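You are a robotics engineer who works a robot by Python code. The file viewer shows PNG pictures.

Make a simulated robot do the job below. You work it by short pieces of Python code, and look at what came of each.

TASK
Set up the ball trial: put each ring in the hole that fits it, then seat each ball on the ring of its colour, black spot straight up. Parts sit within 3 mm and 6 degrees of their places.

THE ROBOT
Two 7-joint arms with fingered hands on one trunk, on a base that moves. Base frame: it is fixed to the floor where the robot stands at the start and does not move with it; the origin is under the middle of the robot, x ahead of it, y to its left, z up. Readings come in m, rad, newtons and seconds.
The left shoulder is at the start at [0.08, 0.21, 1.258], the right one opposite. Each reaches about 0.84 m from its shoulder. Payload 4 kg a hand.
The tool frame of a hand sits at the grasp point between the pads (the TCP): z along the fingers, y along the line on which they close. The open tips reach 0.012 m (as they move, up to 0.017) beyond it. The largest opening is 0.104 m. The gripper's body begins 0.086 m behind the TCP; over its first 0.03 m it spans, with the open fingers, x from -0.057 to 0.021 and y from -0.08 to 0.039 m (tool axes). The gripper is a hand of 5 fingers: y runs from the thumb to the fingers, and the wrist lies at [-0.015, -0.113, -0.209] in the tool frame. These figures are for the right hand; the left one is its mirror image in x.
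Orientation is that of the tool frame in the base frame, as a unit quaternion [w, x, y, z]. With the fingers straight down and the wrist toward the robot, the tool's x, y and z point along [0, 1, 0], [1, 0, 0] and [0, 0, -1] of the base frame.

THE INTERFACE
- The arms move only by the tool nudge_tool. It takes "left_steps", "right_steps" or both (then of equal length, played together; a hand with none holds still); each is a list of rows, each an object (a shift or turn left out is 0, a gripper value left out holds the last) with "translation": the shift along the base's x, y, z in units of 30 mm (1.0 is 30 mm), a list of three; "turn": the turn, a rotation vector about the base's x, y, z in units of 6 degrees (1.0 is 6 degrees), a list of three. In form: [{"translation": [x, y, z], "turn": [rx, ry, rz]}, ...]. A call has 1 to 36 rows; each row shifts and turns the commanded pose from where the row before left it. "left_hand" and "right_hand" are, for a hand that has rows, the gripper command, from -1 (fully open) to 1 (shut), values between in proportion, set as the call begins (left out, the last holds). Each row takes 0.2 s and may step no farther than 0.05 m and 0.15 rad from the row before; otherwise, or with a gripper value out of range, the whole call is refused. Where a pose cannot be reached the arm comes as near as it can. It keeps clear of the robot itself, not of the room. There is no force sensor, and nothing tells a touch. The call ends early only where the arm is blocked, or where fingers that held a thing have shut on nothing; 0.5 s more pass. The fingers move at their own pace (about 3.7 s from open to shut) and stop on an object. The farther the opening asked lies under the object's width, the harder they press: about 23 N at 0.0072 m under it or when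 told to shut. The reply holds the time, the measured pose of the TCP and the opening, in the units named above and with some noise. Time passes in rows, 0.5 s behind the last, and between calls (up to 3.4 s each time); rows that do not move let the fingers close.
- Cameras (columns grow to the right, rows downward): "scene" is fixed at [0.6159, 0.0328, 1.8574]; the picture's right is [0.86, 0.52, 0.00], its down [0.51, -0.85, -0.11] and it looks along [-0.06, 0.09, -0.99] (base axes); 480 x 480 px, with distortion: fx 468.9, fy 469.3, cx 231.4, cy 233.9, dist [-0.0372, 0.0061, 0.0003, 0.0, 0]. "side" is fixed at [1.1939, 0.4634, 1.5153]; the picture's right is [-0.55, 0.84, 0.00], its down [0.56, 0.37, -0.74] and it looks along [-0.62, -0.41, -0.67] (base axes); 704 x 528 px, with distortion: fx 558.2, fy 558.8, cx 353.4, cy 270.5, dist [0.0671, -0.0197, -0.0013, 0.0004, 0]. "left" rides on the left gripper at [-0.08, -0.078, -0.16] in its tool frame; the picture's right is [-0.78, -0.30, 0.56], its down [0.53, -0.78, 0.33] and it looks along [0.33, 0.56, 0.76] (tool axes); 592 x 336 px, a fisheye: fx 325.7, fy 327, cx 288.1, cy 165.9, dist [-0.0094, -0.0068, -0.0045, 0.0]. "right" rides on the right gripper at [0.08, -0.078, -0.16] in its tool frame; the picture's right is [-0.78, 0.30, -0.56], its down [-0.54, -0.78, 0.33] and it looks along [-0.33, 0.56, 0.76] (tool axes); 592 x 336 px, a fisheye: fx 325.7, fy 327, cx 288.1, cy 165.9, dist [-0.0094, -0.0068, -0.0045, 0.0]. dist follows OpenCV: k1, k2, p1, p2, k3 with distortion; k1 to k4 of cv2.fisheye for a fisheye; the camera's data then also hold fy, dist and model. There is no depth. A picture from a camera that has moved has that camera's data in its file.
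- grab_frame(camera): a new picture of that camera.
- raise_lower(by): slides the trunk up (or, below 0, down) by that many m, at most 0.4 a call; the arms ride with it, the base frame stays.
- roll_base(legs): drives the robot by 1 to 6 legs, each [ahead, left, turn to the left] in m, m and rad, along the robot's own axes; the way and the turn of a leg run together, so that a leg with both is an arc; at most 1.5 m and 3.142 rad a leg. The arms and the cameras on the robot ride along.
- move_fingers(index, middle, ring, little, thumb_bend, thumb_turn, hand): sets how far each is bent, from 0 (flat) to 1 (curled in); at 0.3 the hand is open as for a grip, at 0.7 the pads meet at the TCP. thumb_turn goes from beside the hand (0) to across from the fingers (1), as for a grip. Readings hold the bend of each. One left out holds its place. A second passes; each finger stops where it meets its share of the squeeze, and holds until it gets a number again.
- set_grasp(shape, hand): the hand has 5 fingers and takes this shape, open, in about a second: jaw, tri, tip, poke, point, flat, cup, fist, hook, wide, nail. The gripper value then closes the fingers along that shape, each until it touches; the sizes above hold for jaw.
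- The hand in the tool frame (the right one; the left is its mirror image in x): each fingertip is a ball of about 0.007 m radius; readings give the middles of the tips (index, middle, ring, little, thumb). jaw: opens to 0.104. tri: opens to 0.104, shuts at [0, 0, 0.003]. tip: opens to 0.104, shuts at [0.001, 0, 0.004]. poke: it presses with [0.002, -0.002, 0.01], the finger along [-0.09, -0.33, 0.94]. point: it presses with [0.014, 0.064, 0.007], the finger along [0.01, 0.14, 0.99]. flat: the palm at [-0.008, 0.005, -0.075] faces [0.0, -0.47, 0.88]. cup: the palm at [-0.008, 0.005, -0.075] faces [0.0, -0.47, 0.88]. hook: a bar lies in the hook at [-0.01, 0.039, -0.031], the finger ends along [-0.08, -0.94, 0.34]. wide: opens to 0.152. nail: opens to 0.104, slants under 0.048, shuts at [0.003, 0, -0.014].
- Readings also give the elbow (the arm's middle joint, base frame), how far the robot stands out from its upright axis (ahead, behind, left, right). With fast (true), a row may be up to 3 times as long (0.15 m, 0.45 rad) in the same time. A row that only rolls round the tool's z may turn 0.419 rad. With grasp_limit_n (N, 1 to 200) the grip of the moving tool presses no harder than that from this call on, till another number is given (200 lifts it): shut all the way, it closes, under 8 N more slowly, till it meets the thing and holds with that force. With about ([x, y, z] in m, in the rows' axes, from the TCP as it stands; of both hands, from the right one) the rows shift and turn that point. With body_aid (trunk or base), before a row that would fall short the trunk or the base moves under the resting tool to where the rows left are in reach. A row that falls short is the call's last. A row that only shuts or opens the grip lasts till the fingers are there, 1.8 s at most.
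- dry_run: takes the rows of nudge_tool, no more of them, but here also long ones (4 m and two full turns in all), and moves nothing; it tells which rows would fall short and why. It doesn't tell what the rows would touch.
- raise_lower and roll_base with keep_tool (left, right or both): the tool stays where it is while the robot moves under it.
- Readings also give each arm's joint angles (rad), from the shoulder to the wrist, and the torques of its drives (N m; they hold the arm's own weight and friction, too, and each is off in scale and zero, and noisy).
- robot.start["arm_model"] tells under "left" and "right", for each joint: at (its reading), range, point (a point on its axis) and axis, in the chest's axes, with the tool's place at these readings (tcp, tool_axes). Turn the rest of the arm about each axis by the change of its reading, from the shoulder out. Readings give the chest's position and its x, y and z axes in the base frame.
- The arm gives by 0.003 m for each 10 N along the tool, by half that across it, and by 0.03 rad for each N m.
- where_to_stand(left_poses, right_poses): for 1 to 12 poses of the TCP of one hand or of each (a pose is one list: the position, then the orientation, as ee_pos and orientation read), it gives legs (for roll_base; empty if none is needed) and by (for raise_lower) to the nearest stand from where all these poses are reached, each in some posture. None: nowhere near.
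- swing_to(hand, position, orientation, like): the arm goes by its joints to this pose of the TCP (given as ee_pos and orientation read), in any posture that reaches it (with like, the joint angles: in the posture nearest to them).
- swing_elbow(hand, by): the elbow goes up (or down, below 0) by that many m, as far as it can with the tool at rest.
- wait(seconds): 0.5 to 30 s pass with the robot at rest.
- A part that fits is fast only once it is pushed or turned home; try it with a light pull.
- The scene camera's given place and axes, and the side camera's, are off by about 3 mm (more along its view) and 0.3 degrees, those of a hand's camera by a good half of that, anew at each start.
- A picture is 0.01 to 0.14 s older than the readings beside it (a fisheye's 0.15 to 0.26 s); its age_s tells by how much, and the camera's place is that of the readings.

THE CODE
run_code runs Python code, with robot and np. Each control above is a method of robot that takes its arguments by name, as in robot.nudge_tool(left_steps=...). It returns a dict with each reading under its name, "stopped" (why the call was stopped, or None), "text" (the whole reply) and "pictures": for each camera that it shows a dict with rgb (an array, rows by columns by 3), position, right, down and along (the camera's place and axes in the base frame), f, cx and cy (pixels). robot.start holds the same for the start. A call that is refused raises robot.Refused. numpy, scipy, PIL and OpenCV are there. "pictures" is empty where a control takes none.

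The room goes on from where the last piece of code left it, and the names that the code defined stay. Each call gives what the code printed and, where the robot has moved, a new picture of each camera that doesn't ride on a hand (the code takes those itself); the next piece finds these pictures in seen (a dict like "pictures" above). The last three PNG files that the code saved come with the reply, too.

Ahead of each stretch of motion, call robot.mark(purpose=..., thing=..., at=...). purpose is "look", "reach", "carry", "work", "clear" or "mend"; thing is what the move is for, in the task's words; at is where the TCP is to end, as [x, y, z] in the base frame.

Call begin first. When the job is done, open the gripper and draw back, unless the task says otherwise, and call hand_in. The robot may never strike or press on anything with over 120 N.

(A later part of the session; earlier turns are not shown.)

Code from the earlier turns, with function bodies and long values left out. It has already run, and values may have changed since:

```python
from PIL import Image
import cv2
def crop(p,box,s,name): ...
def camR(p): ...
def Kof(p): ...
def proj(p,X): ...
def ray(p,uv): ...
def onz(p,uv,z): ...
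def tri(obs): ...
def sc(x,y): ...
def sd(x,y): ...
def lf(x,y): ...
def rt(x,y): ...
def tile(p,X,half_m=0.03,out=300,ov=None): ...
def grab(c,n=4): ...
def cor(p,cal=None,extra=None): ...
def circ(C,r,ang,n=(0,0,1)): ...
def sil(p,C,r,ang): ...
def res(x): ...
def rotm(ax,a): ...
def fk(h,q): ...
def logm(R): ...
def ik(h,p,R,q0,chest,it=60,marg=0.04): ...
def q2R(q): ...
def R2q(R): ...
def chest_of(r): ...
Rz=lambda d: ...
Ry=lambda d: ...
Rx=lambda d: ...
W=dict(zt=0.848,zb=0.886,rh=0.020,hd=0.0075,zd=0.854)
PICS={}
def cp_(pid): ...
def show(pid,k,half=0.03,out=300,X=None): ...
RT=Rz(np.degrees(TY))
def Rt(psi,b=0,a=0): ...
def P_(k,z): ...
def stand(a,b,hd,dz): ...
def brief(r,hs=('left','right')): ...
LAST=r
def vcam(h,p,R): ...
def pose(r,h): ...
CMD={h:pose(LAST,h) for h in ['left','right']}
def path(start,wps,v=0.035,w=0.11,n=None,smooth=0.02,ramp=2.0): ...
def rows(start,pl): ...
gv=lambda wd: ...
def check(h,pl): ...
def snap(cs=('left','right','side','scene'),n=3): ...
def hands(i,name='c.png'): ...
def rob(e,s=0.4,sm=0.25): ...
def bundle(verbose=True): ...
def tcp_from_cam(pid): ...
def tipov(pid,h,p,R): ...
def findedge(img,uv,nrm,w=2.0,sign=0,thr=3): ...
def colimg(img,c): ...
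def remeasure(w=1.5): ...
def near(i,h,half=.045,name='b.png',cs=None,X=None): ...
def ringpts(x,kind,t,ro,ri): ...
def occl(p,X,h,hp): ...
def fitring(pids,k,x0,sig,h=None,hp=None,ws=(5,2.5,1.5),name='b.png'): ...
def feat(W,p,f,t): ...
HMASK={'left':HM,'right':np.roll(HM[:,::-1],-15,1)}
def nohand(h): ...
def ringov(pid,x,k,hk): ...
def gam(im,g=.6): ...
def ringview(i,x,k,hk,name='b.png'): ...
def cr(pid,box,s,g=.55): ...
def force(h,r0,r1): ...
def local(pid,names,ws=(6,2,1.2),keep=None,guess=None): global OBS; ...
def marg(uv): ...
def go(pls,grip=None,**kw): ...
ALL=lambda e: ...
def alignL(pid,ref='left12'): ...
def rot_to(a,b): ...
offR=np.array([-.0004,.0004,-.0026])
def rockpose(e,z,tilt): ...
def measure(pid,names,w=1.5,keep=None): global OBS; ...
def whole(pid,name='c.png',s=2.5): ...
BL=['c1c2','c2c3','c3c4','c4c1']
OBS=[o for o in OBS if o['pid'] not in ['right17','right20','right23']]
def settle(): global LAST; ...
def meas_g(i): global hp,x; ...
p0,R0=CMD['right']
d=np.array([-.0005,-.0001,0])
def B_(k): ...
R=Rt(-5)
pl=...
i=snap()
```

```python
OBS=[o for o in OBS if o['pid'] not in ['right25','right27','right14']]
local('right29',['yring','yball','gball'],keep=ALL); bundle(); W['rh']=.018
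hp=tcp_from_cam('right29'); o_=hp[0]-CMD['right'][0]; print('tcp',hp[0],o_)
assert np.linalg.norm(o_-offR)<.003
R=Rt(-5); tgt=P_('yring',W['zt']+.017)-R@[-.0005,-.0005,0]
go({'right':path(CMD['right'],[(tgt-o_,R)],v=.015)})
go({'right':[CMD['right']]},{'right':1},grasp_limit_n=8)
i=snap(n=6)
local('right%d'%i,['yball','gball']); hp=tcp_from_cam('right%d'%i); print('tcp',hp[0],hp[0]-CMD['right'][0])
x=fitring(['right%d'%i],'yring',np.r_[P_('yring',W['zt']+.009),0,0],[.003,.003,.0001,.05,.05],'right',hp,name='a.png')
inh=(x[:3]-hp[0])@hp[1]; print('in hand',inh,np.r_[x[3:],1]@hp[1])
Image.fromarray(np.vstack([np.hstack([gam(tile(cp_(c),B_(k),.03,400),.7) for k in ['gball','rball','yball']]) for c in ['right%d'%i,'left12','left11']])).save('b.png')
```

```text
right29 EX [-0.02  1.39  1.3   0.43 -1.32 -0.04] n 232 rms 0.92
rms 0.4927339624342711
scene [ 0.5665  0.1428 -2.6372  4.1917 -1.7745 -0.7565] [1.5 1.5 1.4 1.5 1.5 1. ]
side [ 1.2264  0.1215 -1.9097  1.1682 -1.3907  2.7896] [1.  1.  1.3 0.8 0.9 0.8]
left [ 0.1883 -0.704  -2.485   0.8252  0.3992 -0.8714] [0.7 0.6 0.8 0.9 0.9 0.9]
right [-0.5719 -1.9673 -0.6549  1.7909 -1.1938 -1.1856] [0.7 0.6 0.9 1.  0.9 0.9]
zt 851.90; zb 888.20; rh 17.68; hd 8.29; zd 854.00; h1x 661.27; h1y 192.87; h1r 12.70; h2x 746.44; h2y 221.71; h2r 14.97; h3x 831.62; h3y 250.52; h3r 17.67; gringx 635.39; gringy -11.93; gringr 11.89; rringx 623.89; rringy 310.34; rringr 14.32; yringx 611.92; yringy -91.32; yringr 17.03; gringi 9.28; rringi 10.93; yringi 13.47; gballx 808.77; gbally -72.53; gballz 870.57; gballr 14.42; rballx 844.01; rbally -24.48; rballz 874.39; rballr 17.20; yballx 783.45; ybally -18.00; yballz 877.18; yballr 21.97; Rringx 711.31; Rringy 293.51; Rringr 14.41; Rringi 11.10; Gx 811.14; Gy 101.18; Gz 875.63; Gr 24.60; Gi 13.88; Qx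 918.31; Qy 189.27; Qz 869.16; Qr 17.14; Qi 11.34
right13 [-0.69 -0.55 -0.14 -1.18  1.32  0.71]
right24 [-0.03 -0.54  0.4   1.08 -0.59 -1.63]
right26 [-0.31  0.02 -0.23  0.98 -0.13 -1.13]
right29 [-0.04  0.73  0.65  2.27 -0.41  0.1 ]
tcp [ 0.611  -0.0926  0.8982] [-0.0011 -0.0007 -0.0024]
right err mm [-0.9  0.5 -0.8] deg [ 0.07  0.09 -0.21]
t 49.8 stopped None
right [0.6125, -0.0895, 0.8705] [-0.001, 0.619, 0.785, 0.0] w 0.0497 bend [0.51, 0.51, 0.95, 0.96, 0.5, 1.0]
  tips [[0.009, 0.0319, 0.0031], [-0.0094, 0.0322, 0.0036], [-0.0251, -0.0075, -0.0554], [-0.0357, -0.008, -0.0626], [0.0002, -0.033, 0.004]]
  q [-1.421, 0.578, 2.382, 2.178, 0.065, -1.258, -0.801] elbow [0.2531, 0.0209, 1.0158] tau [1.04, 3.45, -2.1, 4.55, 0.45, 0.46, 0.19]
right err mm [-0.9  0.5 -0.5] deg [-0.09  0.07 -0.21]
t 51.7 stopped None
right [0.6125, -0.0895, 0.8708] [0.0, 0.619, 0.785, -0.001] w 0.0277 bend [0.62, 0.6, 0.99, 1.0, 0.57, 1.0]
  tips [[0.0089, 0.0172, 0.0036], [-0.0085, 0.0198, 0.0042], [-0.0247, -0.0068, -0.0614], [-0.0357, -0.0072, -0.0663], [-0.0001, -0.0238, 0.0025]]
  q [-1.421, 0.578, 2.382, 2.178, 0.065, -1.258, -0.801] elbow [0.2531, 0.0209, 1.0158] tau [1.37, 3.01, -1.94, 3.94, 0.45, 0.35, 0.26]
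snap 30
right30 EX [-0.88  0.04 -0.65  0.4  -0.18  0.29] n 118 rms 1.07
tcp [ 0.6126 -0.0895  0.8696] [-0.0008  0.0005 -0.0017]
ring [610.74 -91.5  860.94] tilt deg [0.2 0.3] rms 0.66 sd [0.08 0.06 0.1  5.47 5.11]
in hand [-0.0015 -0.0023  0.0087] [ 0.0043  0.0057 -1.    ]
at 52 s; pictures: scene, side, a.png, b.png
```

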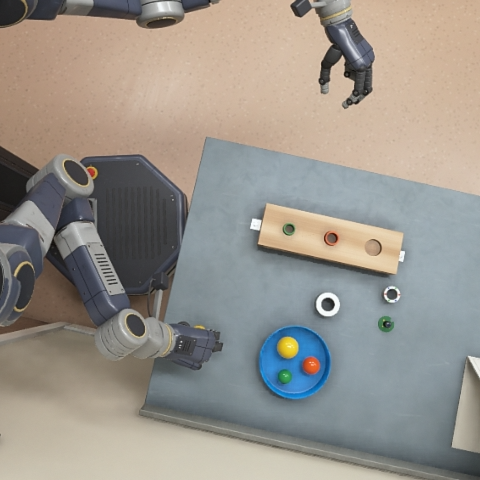

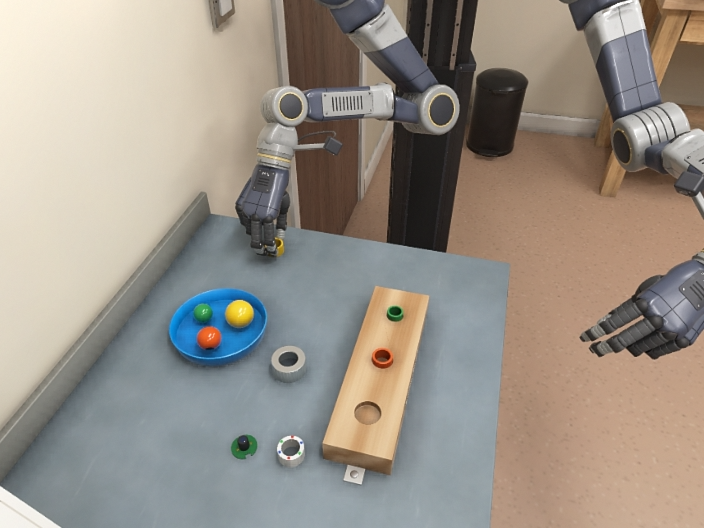

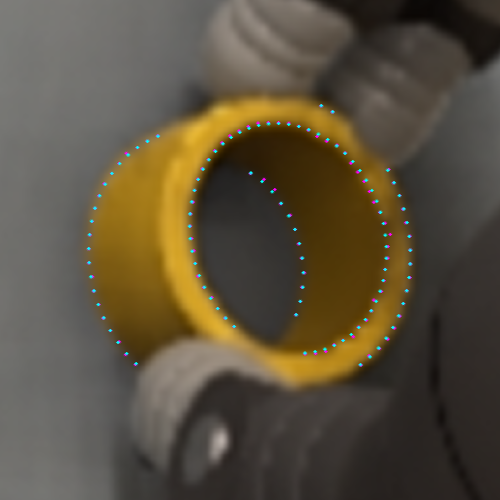

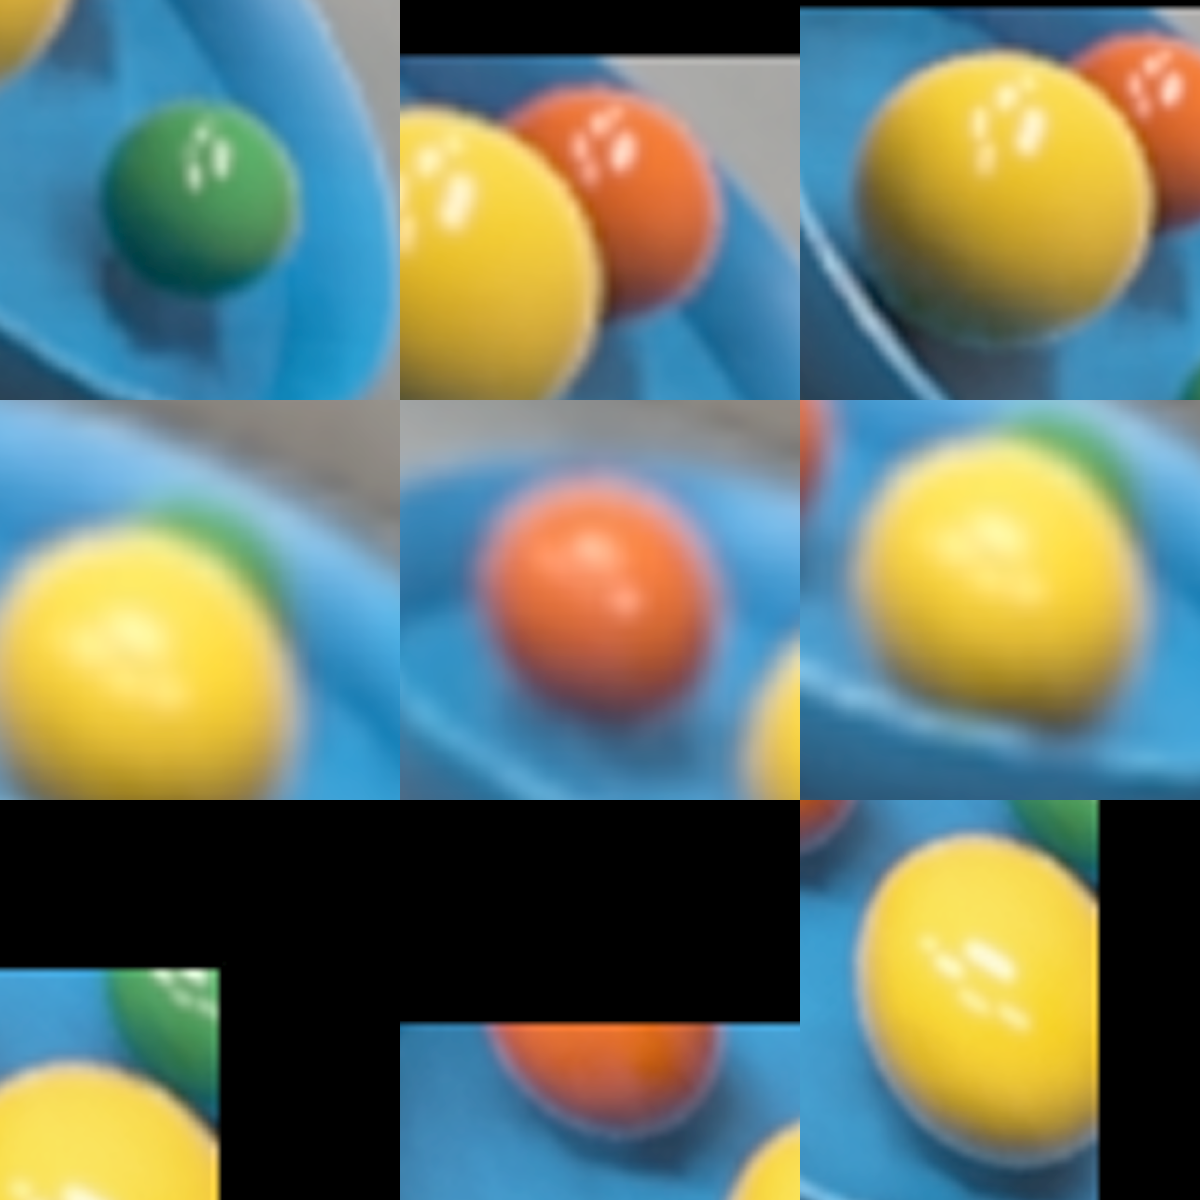

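```python
offR=np.array([-.0003,0,-.0025])
R=Rt(10); tgt=P_('h3',W['zb']+.009+.003)-R@inh
pl=path(CMD['right'],[(CMD['right'][0]+[0,0,.04],CMD['right'][1],.02),(tgt-offR+[0,0,.03],R,.038),(tgt-offR,R,.012)]); check('right',pl)
print([(p@RT).round(3).tolist() for p,_ in pl])
assert robot.dry_run(right_steps=rows(CMD['right'],pl))['text'].startswith('every row is in reach')
robot.mark(purpose='carry',thing='yellow ring',at=(tgt-[0,0,.007]).tolist())
go({'right':pl}); settle(); rfree=LAST; i=snap(n=6)
local('right%d'%i,BL); hp=tcp_from_cam('right%d'%i); print('tcp',hp[0],hp[0]-CMD['right'][0]); whole('right%d'%i)
def meas_y(i):
    global hp,x
    local('right%d'%i,BL); hp=tcp_from_cam('right%d'%i); print('tcp',hp[0],hp[0]-CMD['right'][0]); alignL('left%d'%i)
    print(force('right',rfree,LAST))
    pr=hp[0]+hp[1]@inh; print('pred',pr,1000*(pr-P_('h3',W['zb']+.009)))
    x=fitring(['right%d'%i,'left%d'%i],'yring',np.r_[pr,0,0],[.003,.003,.002,.1,.1],'right',hp,name='a.png'); ringview(i,x,'yring','h3')
    print('bottom offset',1000*(x[:3]-.009*np.r_[x[3:],1]-P_('h3',W['zb'])))
meas_y(i)
```

```text
right 18 rows; ik worst 0.0001 q [-0.45  1.04  0.97  0.85 -0.69 -0.97 -0.17] elbow min b,z -0.115 0.983
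every row is in reach
[[0.552, -0.282, 0.876], [0.552, -0.282, 0.89], [0.558, -0.277, 0.906], [0.577, -0.262, 0.914], [0.605, -0.24, 0.916], [0.634, -0.217, 0.919], [0.662, -0.194, 0.922], [0.691, -0.171, 0.924], [0.718, -0.149, 0.927], [0.747, -0.126, 0.93], [0.775, -0.104, 0.932], [0.804, -0.081, 0.935], [0.832, -0.058, 0.938], [0.857, -0.038, 0.939], [0.869, -0.028, 0.933], [0.87, -0.028, 0.923], [0.87, -0.028, 0.914], [0.87, -0.028, 0.911]]
right err mm [-0.2  1.7 -2.8] deg [-0.06 -0.1  -0.14]
t 55.6 stopped None
right [0.833, 0.2547, 0.9085] [0.001, 0.511, 0.86, 0.0] w 0.0267 bend [0.62, 0.61, 1.0, 1.0, 0.57, 1.0]
  tips [[0.0081, 0.0176, 0.004], [-0.0089, 0.0183, 0.0037], [-0.025, -0.004, -0.065], [-0.0368, -0.0058, -0.0695], [0.001, -0.0256, 0.0032]]
  q [-0.466, 1.033, 0.991, 0.874, -0.695, -0.962, -0.178] elbow [0.4521, 0.0952, 1.0972] tau [1.61, 16.17, -3.47, 3.24, 0.08, 0.67, 0.16]
t 56.1 stopped None
right [0.8329, 0.2546, 0.9084] [0.001, 0.511, 0.86, 0.0] w 0.0267 bend [0.62, 0.61, 1.0, 1.0, 0.57, 1.0]
  tips [[0.0081, 0.0176, 0.004], [-0.0089, 0.0183, 0.0037], [-0.025, -0.004, -0.065], [-0.0368, -0.0058, -0.0695], [0.001, -0.0256, 0.0032]]
  q [-0.466, 1.031, 0.991, 0.876, -0.695, -0.962, -0.18] elbow [0.454, 0.0943, 1.0988] tau [1.35, 16.85, -3.55, 2.93, 0.0, 0.57, 0.26]
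snap 31
right31 EX [-0.32 -0.24 -0.05 -0.17  0.28 -0.28] n 19 rms 0.26
tcp [0.8329 0.2542 0.9084] [-0.0003  0.0013 -0.003 ]
right31 EX [-0.32 -0.24 -0.05 -0.17  0.28 -0.28] n 19 rms 0.26
tcp [0.8329 0.2542 0.9084] [-0.0003  0.0013 -0.003 ]
left31 align [-0.09 -0.27  0.13 -0.18 -0.02  0.02] 75 0.24
[0. 0. 0.]
pred [0.8316 0.2518 0.8997] [-0.027   1.2428  2.5058]
ring [831.44 250.87 899.24] tilt deg [ 1.3 -0.9] rms 0.87 sd [0.12 0.06 0.15 4.17 4.88]
bottom offset [-0.3928  0.4869  2.0414]
at 56 s; pictures: scene, side, c.png, a.png, b.png
```

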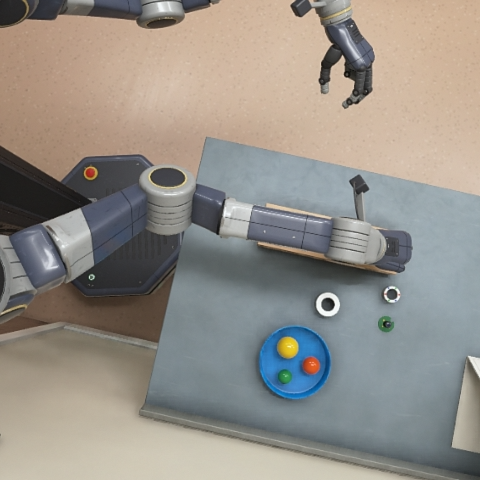

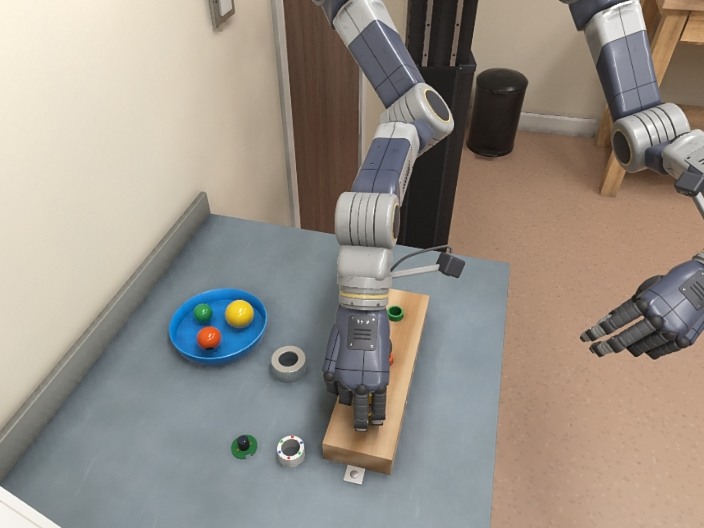

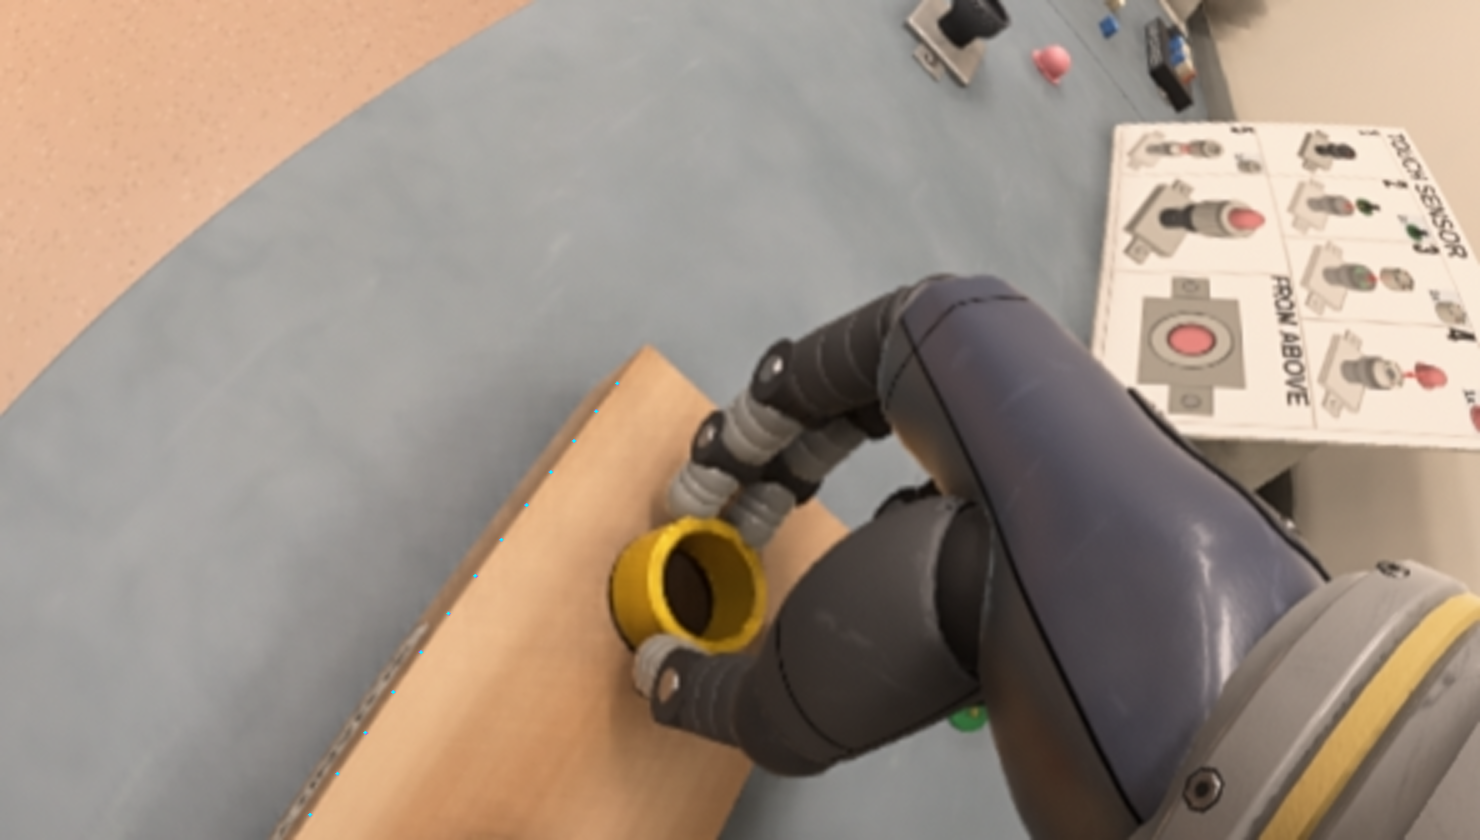

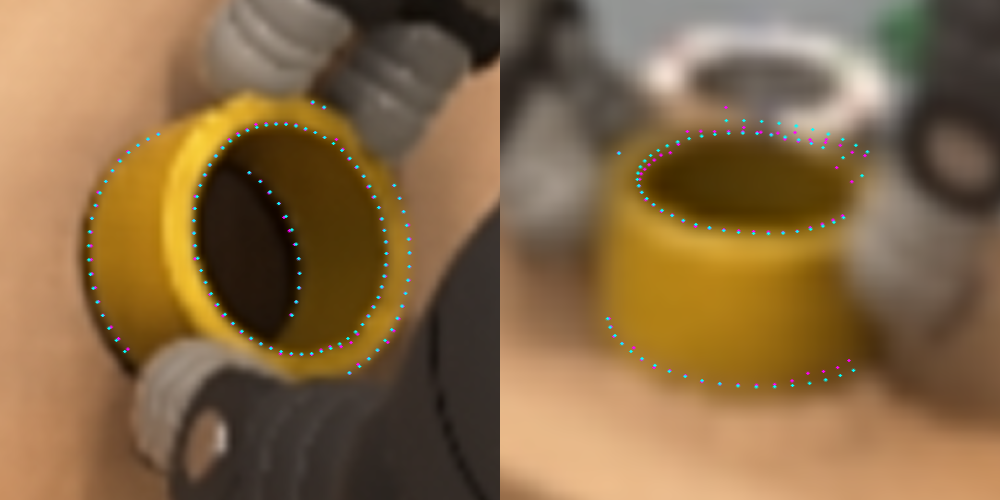

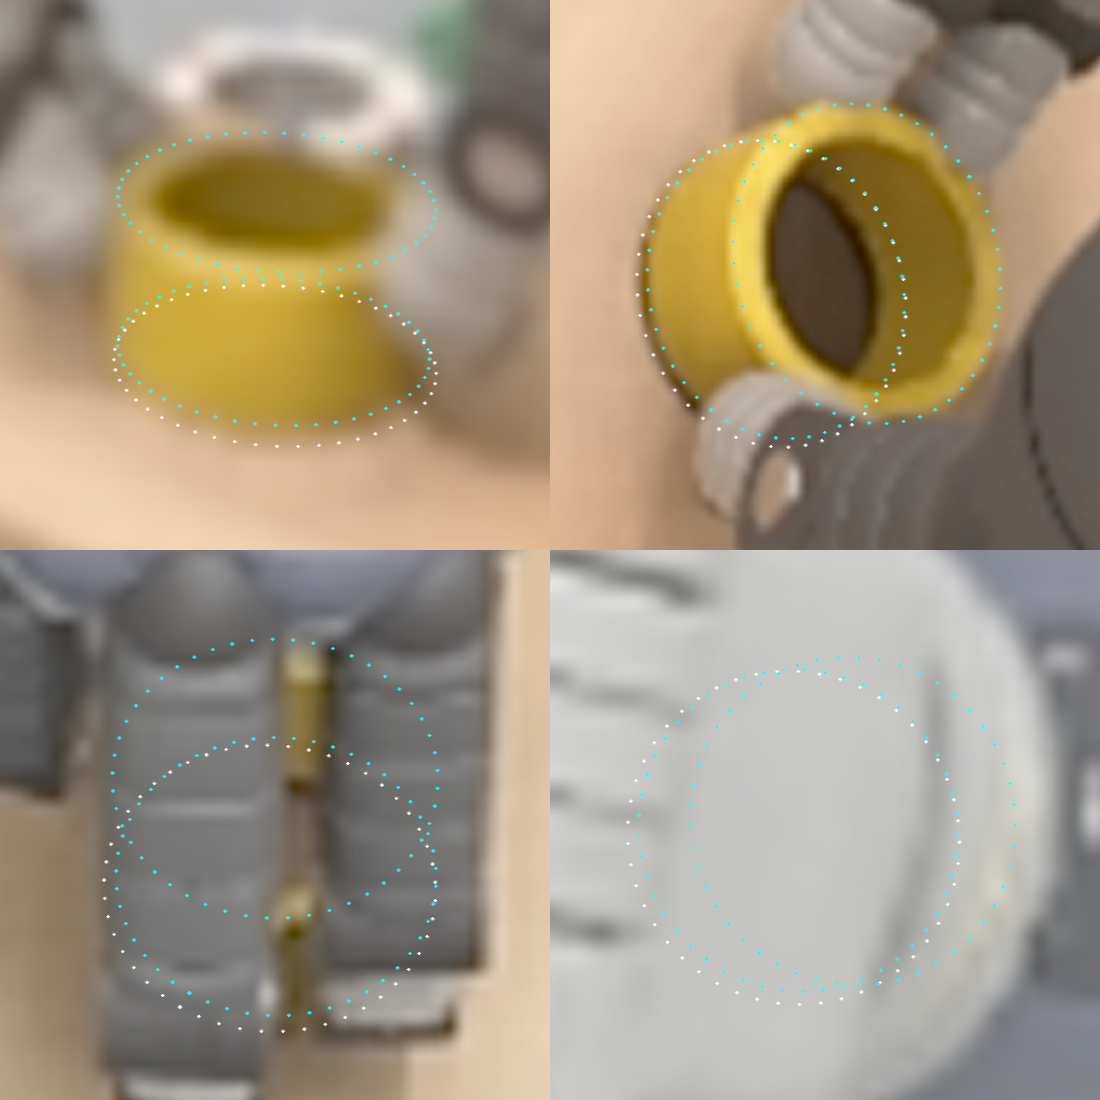

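```python
m=np.zeros((336,592),np.uint8)
cv2.fillPoly(m,[(np.array([(1480,600),(1410,555),(1325,560),(1140,380),(1035,285),(950,268),(900,282),(740,350),(685,420),(650,490),(600,560),(600,620),(605,700),(650,770),(720,800),(800,790),(960,720),(1010,840),(1480,840)])/2.5).astype(np.int32)],1)
HMASK['right']=cv2.dilate(m,np.ones((3,3),np.uint8))
meas_y(31); whole('right31')
p=cp_('right31'); t=np.radians(np.arange(150,225,8.)); f=('hole','h3')
uv=proj(p,feat(W,p,f,t)); tg=proj(p,feat(W,p,f,t+1e-3))-uv; tg/=np.linalg.norm(tg,axis=1,keepdims=True); nr=np.c_[tg[:,1],-tg[:,0]]
e,ok=findedge(PICS['right31']['rgbf'][...,2].astype(np.float32),uv,nr,2,-1); print(((e-uv)*nr).sum(1).round(2),ok)
```

```text
right31 EX [-0.3  -0.24 -0.05 -0.21  0.32 -0.29] n 24 rms 0.26
tcp [0.8329 0.2542 0.9084] [-0.0003  0.0013 -0.003 ]
left31 align [-0.09 -0.27  0.13 -0.18 -0.02  0.02] 75 0.24
[0. 0. 0.]
pred [0.8316 0.2518 0.8997] [-0.0151  1.2479  2.5133]
ring [831.45 250.88 899.25] tilt deg [ 1.3 -0.9] rms 0.88 sd [0.12 0.06 0.15 4.16 4.89]
bottom offset [-0.3824  0.497   2.0549]
[ 0.46 -0.    0.06  0.02 -0.07 -0.42  0.01  2.   -0.49  0.23] [ True  True  True  True  True  True False False False False]
at 56 s; pictures: a.png, b.png, c.png
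```

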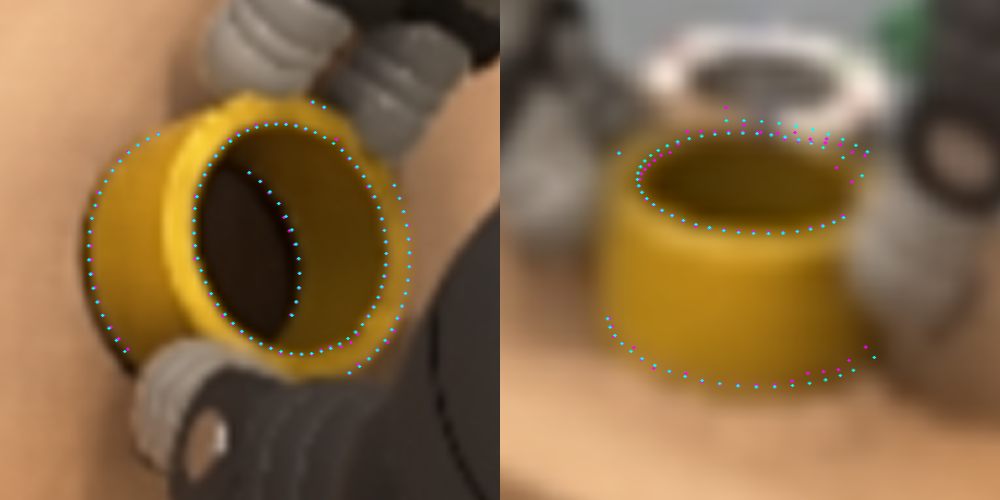

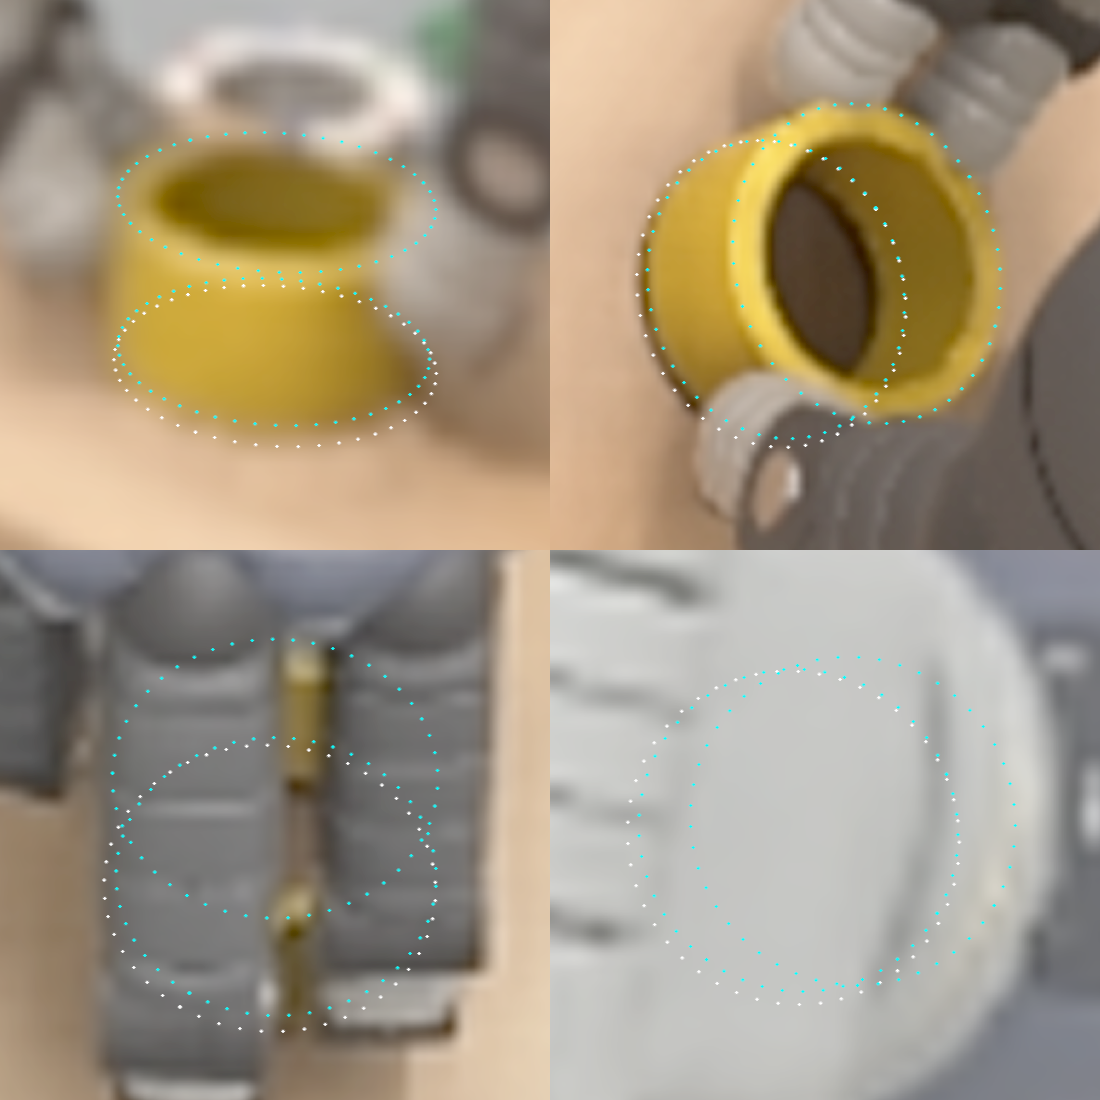

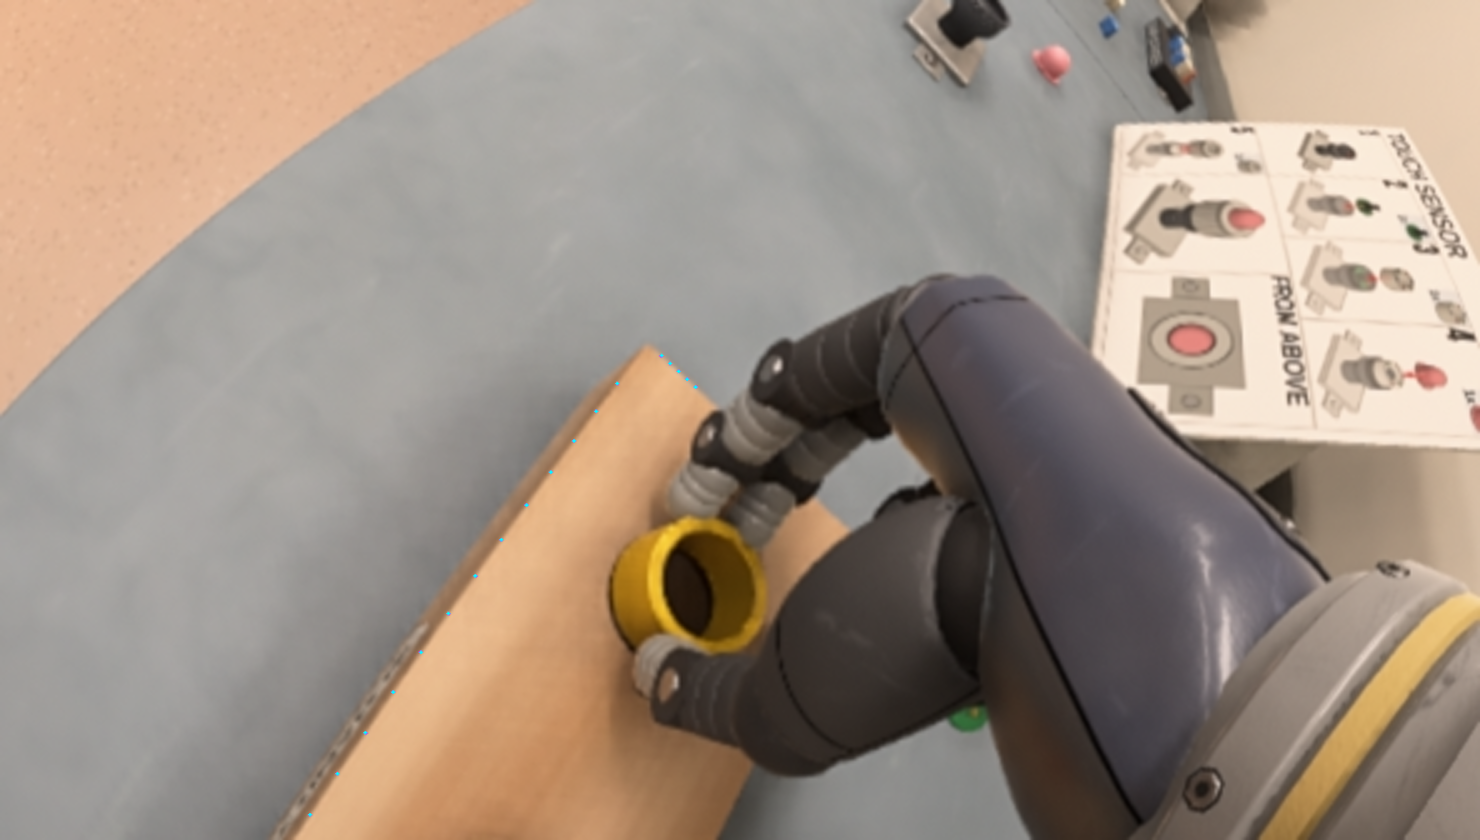

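```python
p0,R0=CMD['right']; d=np.array([.0003,-.0006,0])
go({'right':[(p0+d+[0,0,-.001],R0)]}); settle(); i=snap(n=6); meas_y(i)
```

```text
right err mm [-0.7  1.5 -1.9] deg [-0.06 -0.1  -0.14]
t 57.4 stopped None
right [0.8328, 0.2539, 0.9084] [0.001, 0.511, 0.86, 0.0] w 0.0267 bend [0.62, 0.61, 1.0, 1.0, 0.57, 1.0]
  tips [[0.0081, 0.0176, 0.004], [-0.0089, 0.0183, 0.0037], [-0.025, -0.004, -0.065], [-0.0368, -0.0058, -0.0695], [0.001, -0.0256, 0.0032]]
  q [-0.466, 1.031, 0.991, 0.88, -0.691, -0.963, -0.183] elbow [0.4518, 0.0931, 1.0939] tau [1.74, 17.17, -3.69, 2.94, -0.03, 0.57, 0.18]
t 57.9 stopped None
right [0.8328, 0.2538, 0.9084] [0.001, 0.511, 0.86, 0.0] w 0.0263 bend [0.62, 0.61, 1.0, 1.0, 0.57, 1.0]
  tips [[0.0088, 0.0185, 0.0042], [-0.0089, 0.0183, 0.0037], [-0.025, -0.004, -0.065], [-0.0368, -0.0058, -0.0695], [0.001, -0.0256, 0.0032]]
  q [-0.466, 1.031, 0.991, 0.88, -0.691, -0.963, -0.183] elbow [0.4518, 0.0931, 1.0939] tau [1.47, 16.72, -3.62, 3.08, 0.04, 0.65, 0.22]
snap 32
right32 EX [-0.21 -0.28 -0.04 -0.01 -0.06 -0.62] n 25 rms 0.24
tcp [0.8339 0.2534 0.9078] [ 0.0004  0.001  -0.0025]
left32 align [-0.09 -0.31  0.22 -0.12 -0.14  0.  ] 75 0.25
[-0.4156 -0.1093  0.1064]
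pred [0.8326 0.2509 0.8992] [1.028  0.4109 1.9865]
ring [831.99 250.24 899.27] tilt deg [ 1.9 -1.2] rms 0.78 sd [0.11 0.06 0.15 3.92 5.04]
bottom offset [ 0.0775 -0.0944  2.0695]
at 58 s; pictures: scene, side, a.png, b.png
```

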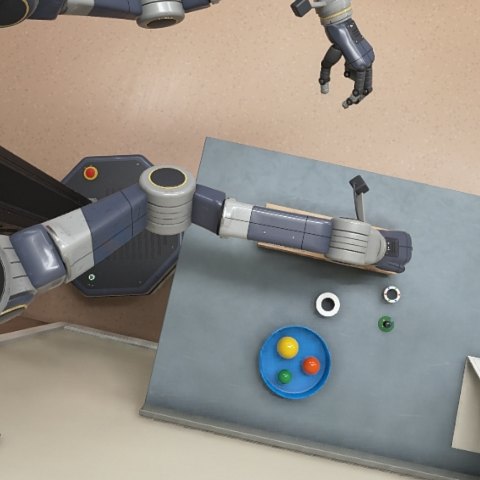

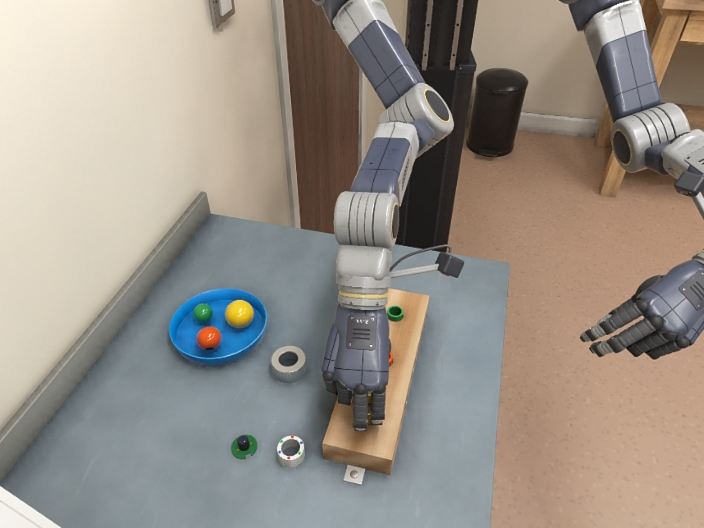

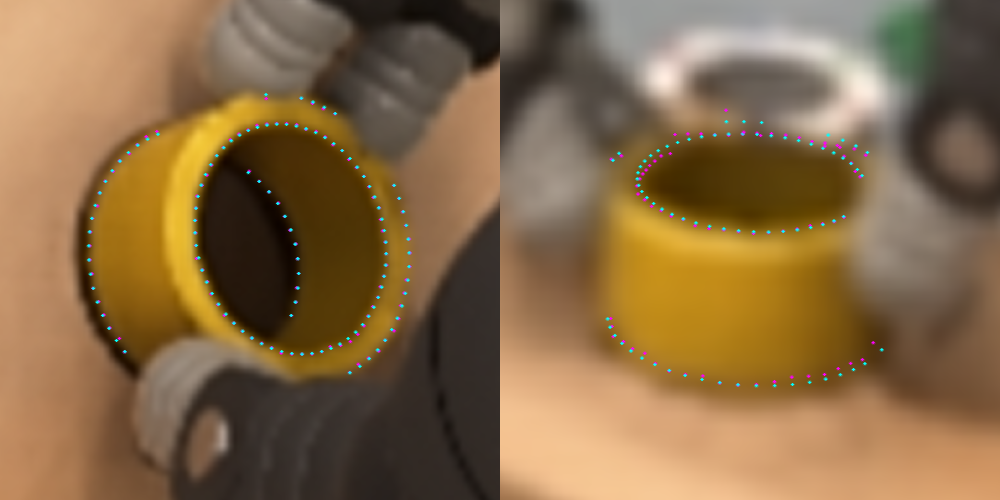

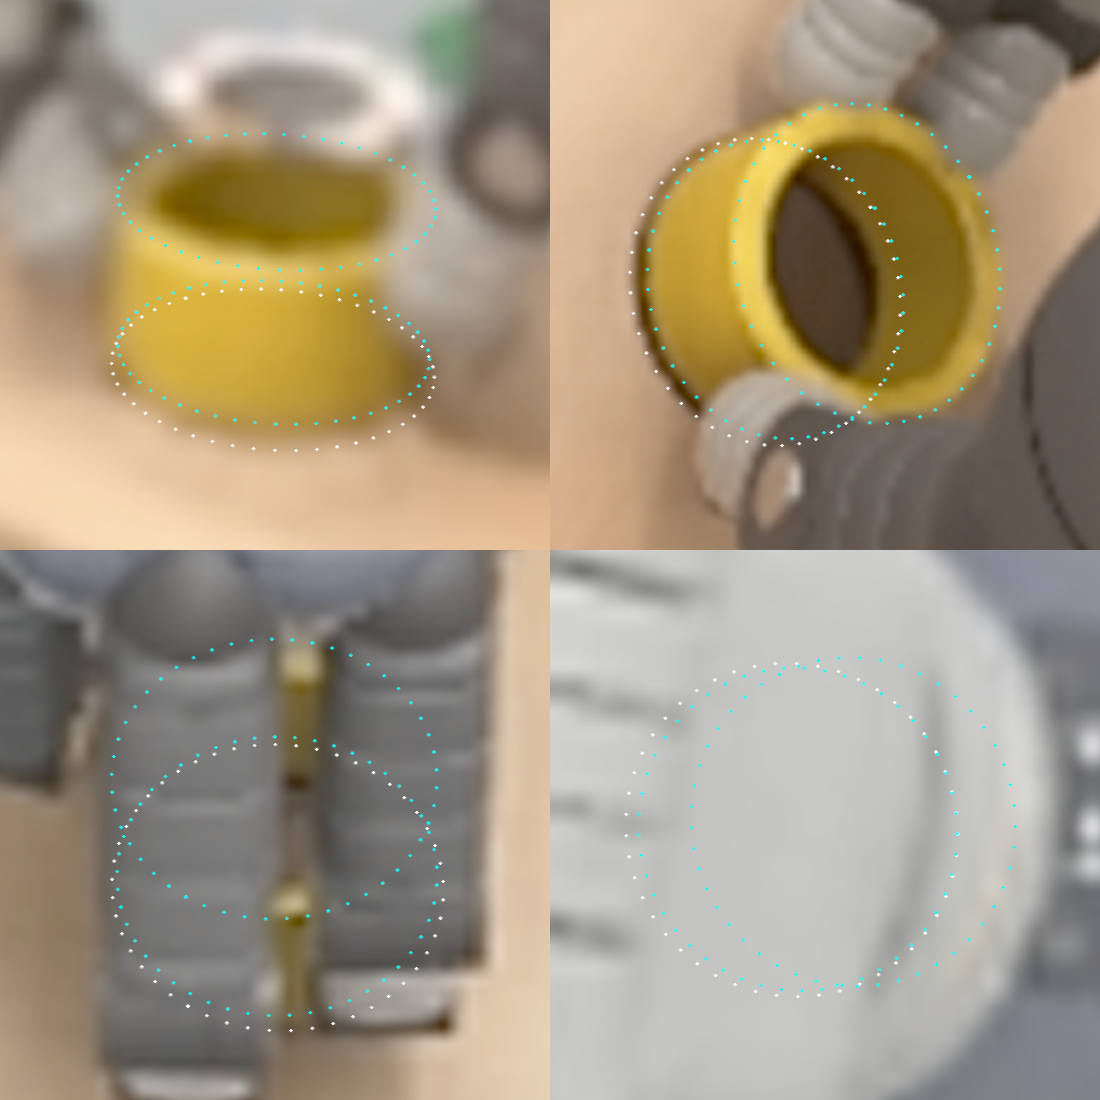

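```python
p0,R0=CMD['right']
go({'right':[(p0+[0,0,-z],R0) for z in (.0015,.003,.0045,.006)]}); settle(); i=snap(n=6); meas_y(i)
```

```text
right err mm [-1.  -0.3 -2.7] deg [-0.06 -0.1  -0.14]
t 59.2 stopped None
right [0.8325, 0.2521, 0.9016] [0.001, 0.511, 0.86, 0.0] w 0.0263 bend [0.62, 0.61, 1.0, 1.0, 0.58, 1.0]
  tips [[0.0095, 0.0171, 0.004], [-0.0077, 0.0185, 0.0042], [-0.025, -0.004, -0.065], [-0.037, -0.0063, -0.072], [-0.001, -0.0236, 0.003]]
  q [-0.463, 1.021, 0.991, 0.869, -0.688, -0.949, -0.18] elbow [0.4511, 0.0942, 1.0938] tau [1.71, 16.57, -3.33, 3.28, -0.04, 0.67, 0.21]
t 59.7 stopped None
right [0.8326, 0.2522, 0.9017] [0.001, 0.511, 0.86, 0.0] w 0.0248 bend [0.62, 0.61, 1.0, 1.0, 0.58, 1.0]
  tips [[0.0095, 0.0171, 0.004], [-0.0088, 0.019, 0.0041], [-0.025, -0.004, -0.065], [-0.037, -0.0063, -0.072], [-0.0011, -0.025, 0.0028]]
  q [-0.463, 1.021, 0.991, 0.869, -0.688, -0.949, -0.18] elbow [0.4511, 0.0942, 1.0938] tau [1.44, 16.74, -3.8, 3.23, -0.02, 0.67, 0.19]
snap 33
right33 EX [-0.22 -1.44 -0.09 -0.55 -0.12 -1.01] n 24 rms 0.48
tcp [0.8325 0.2529 0.9019] [-0.001   0.0006 -0.0024]
left33 align [-0.18 -0.31  0.15 -0.03 -0.15  0.02] 76 0.25
[-0.2086  0.135  -0.4039]
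pred [0.8313 0.2505 0.8933] [-0.3658 -0.045  -3.8949]
ring [831.34 249.66 892.73] tilt deg [ 0.8 -0.6] rms 0.89 sd [0.16 0.08 0.22 4.77 6.24]
bottom offset [-0.4028 -0.77   -4.4615]
at 60 s; pictures: scene, side, a.png, b.png
```

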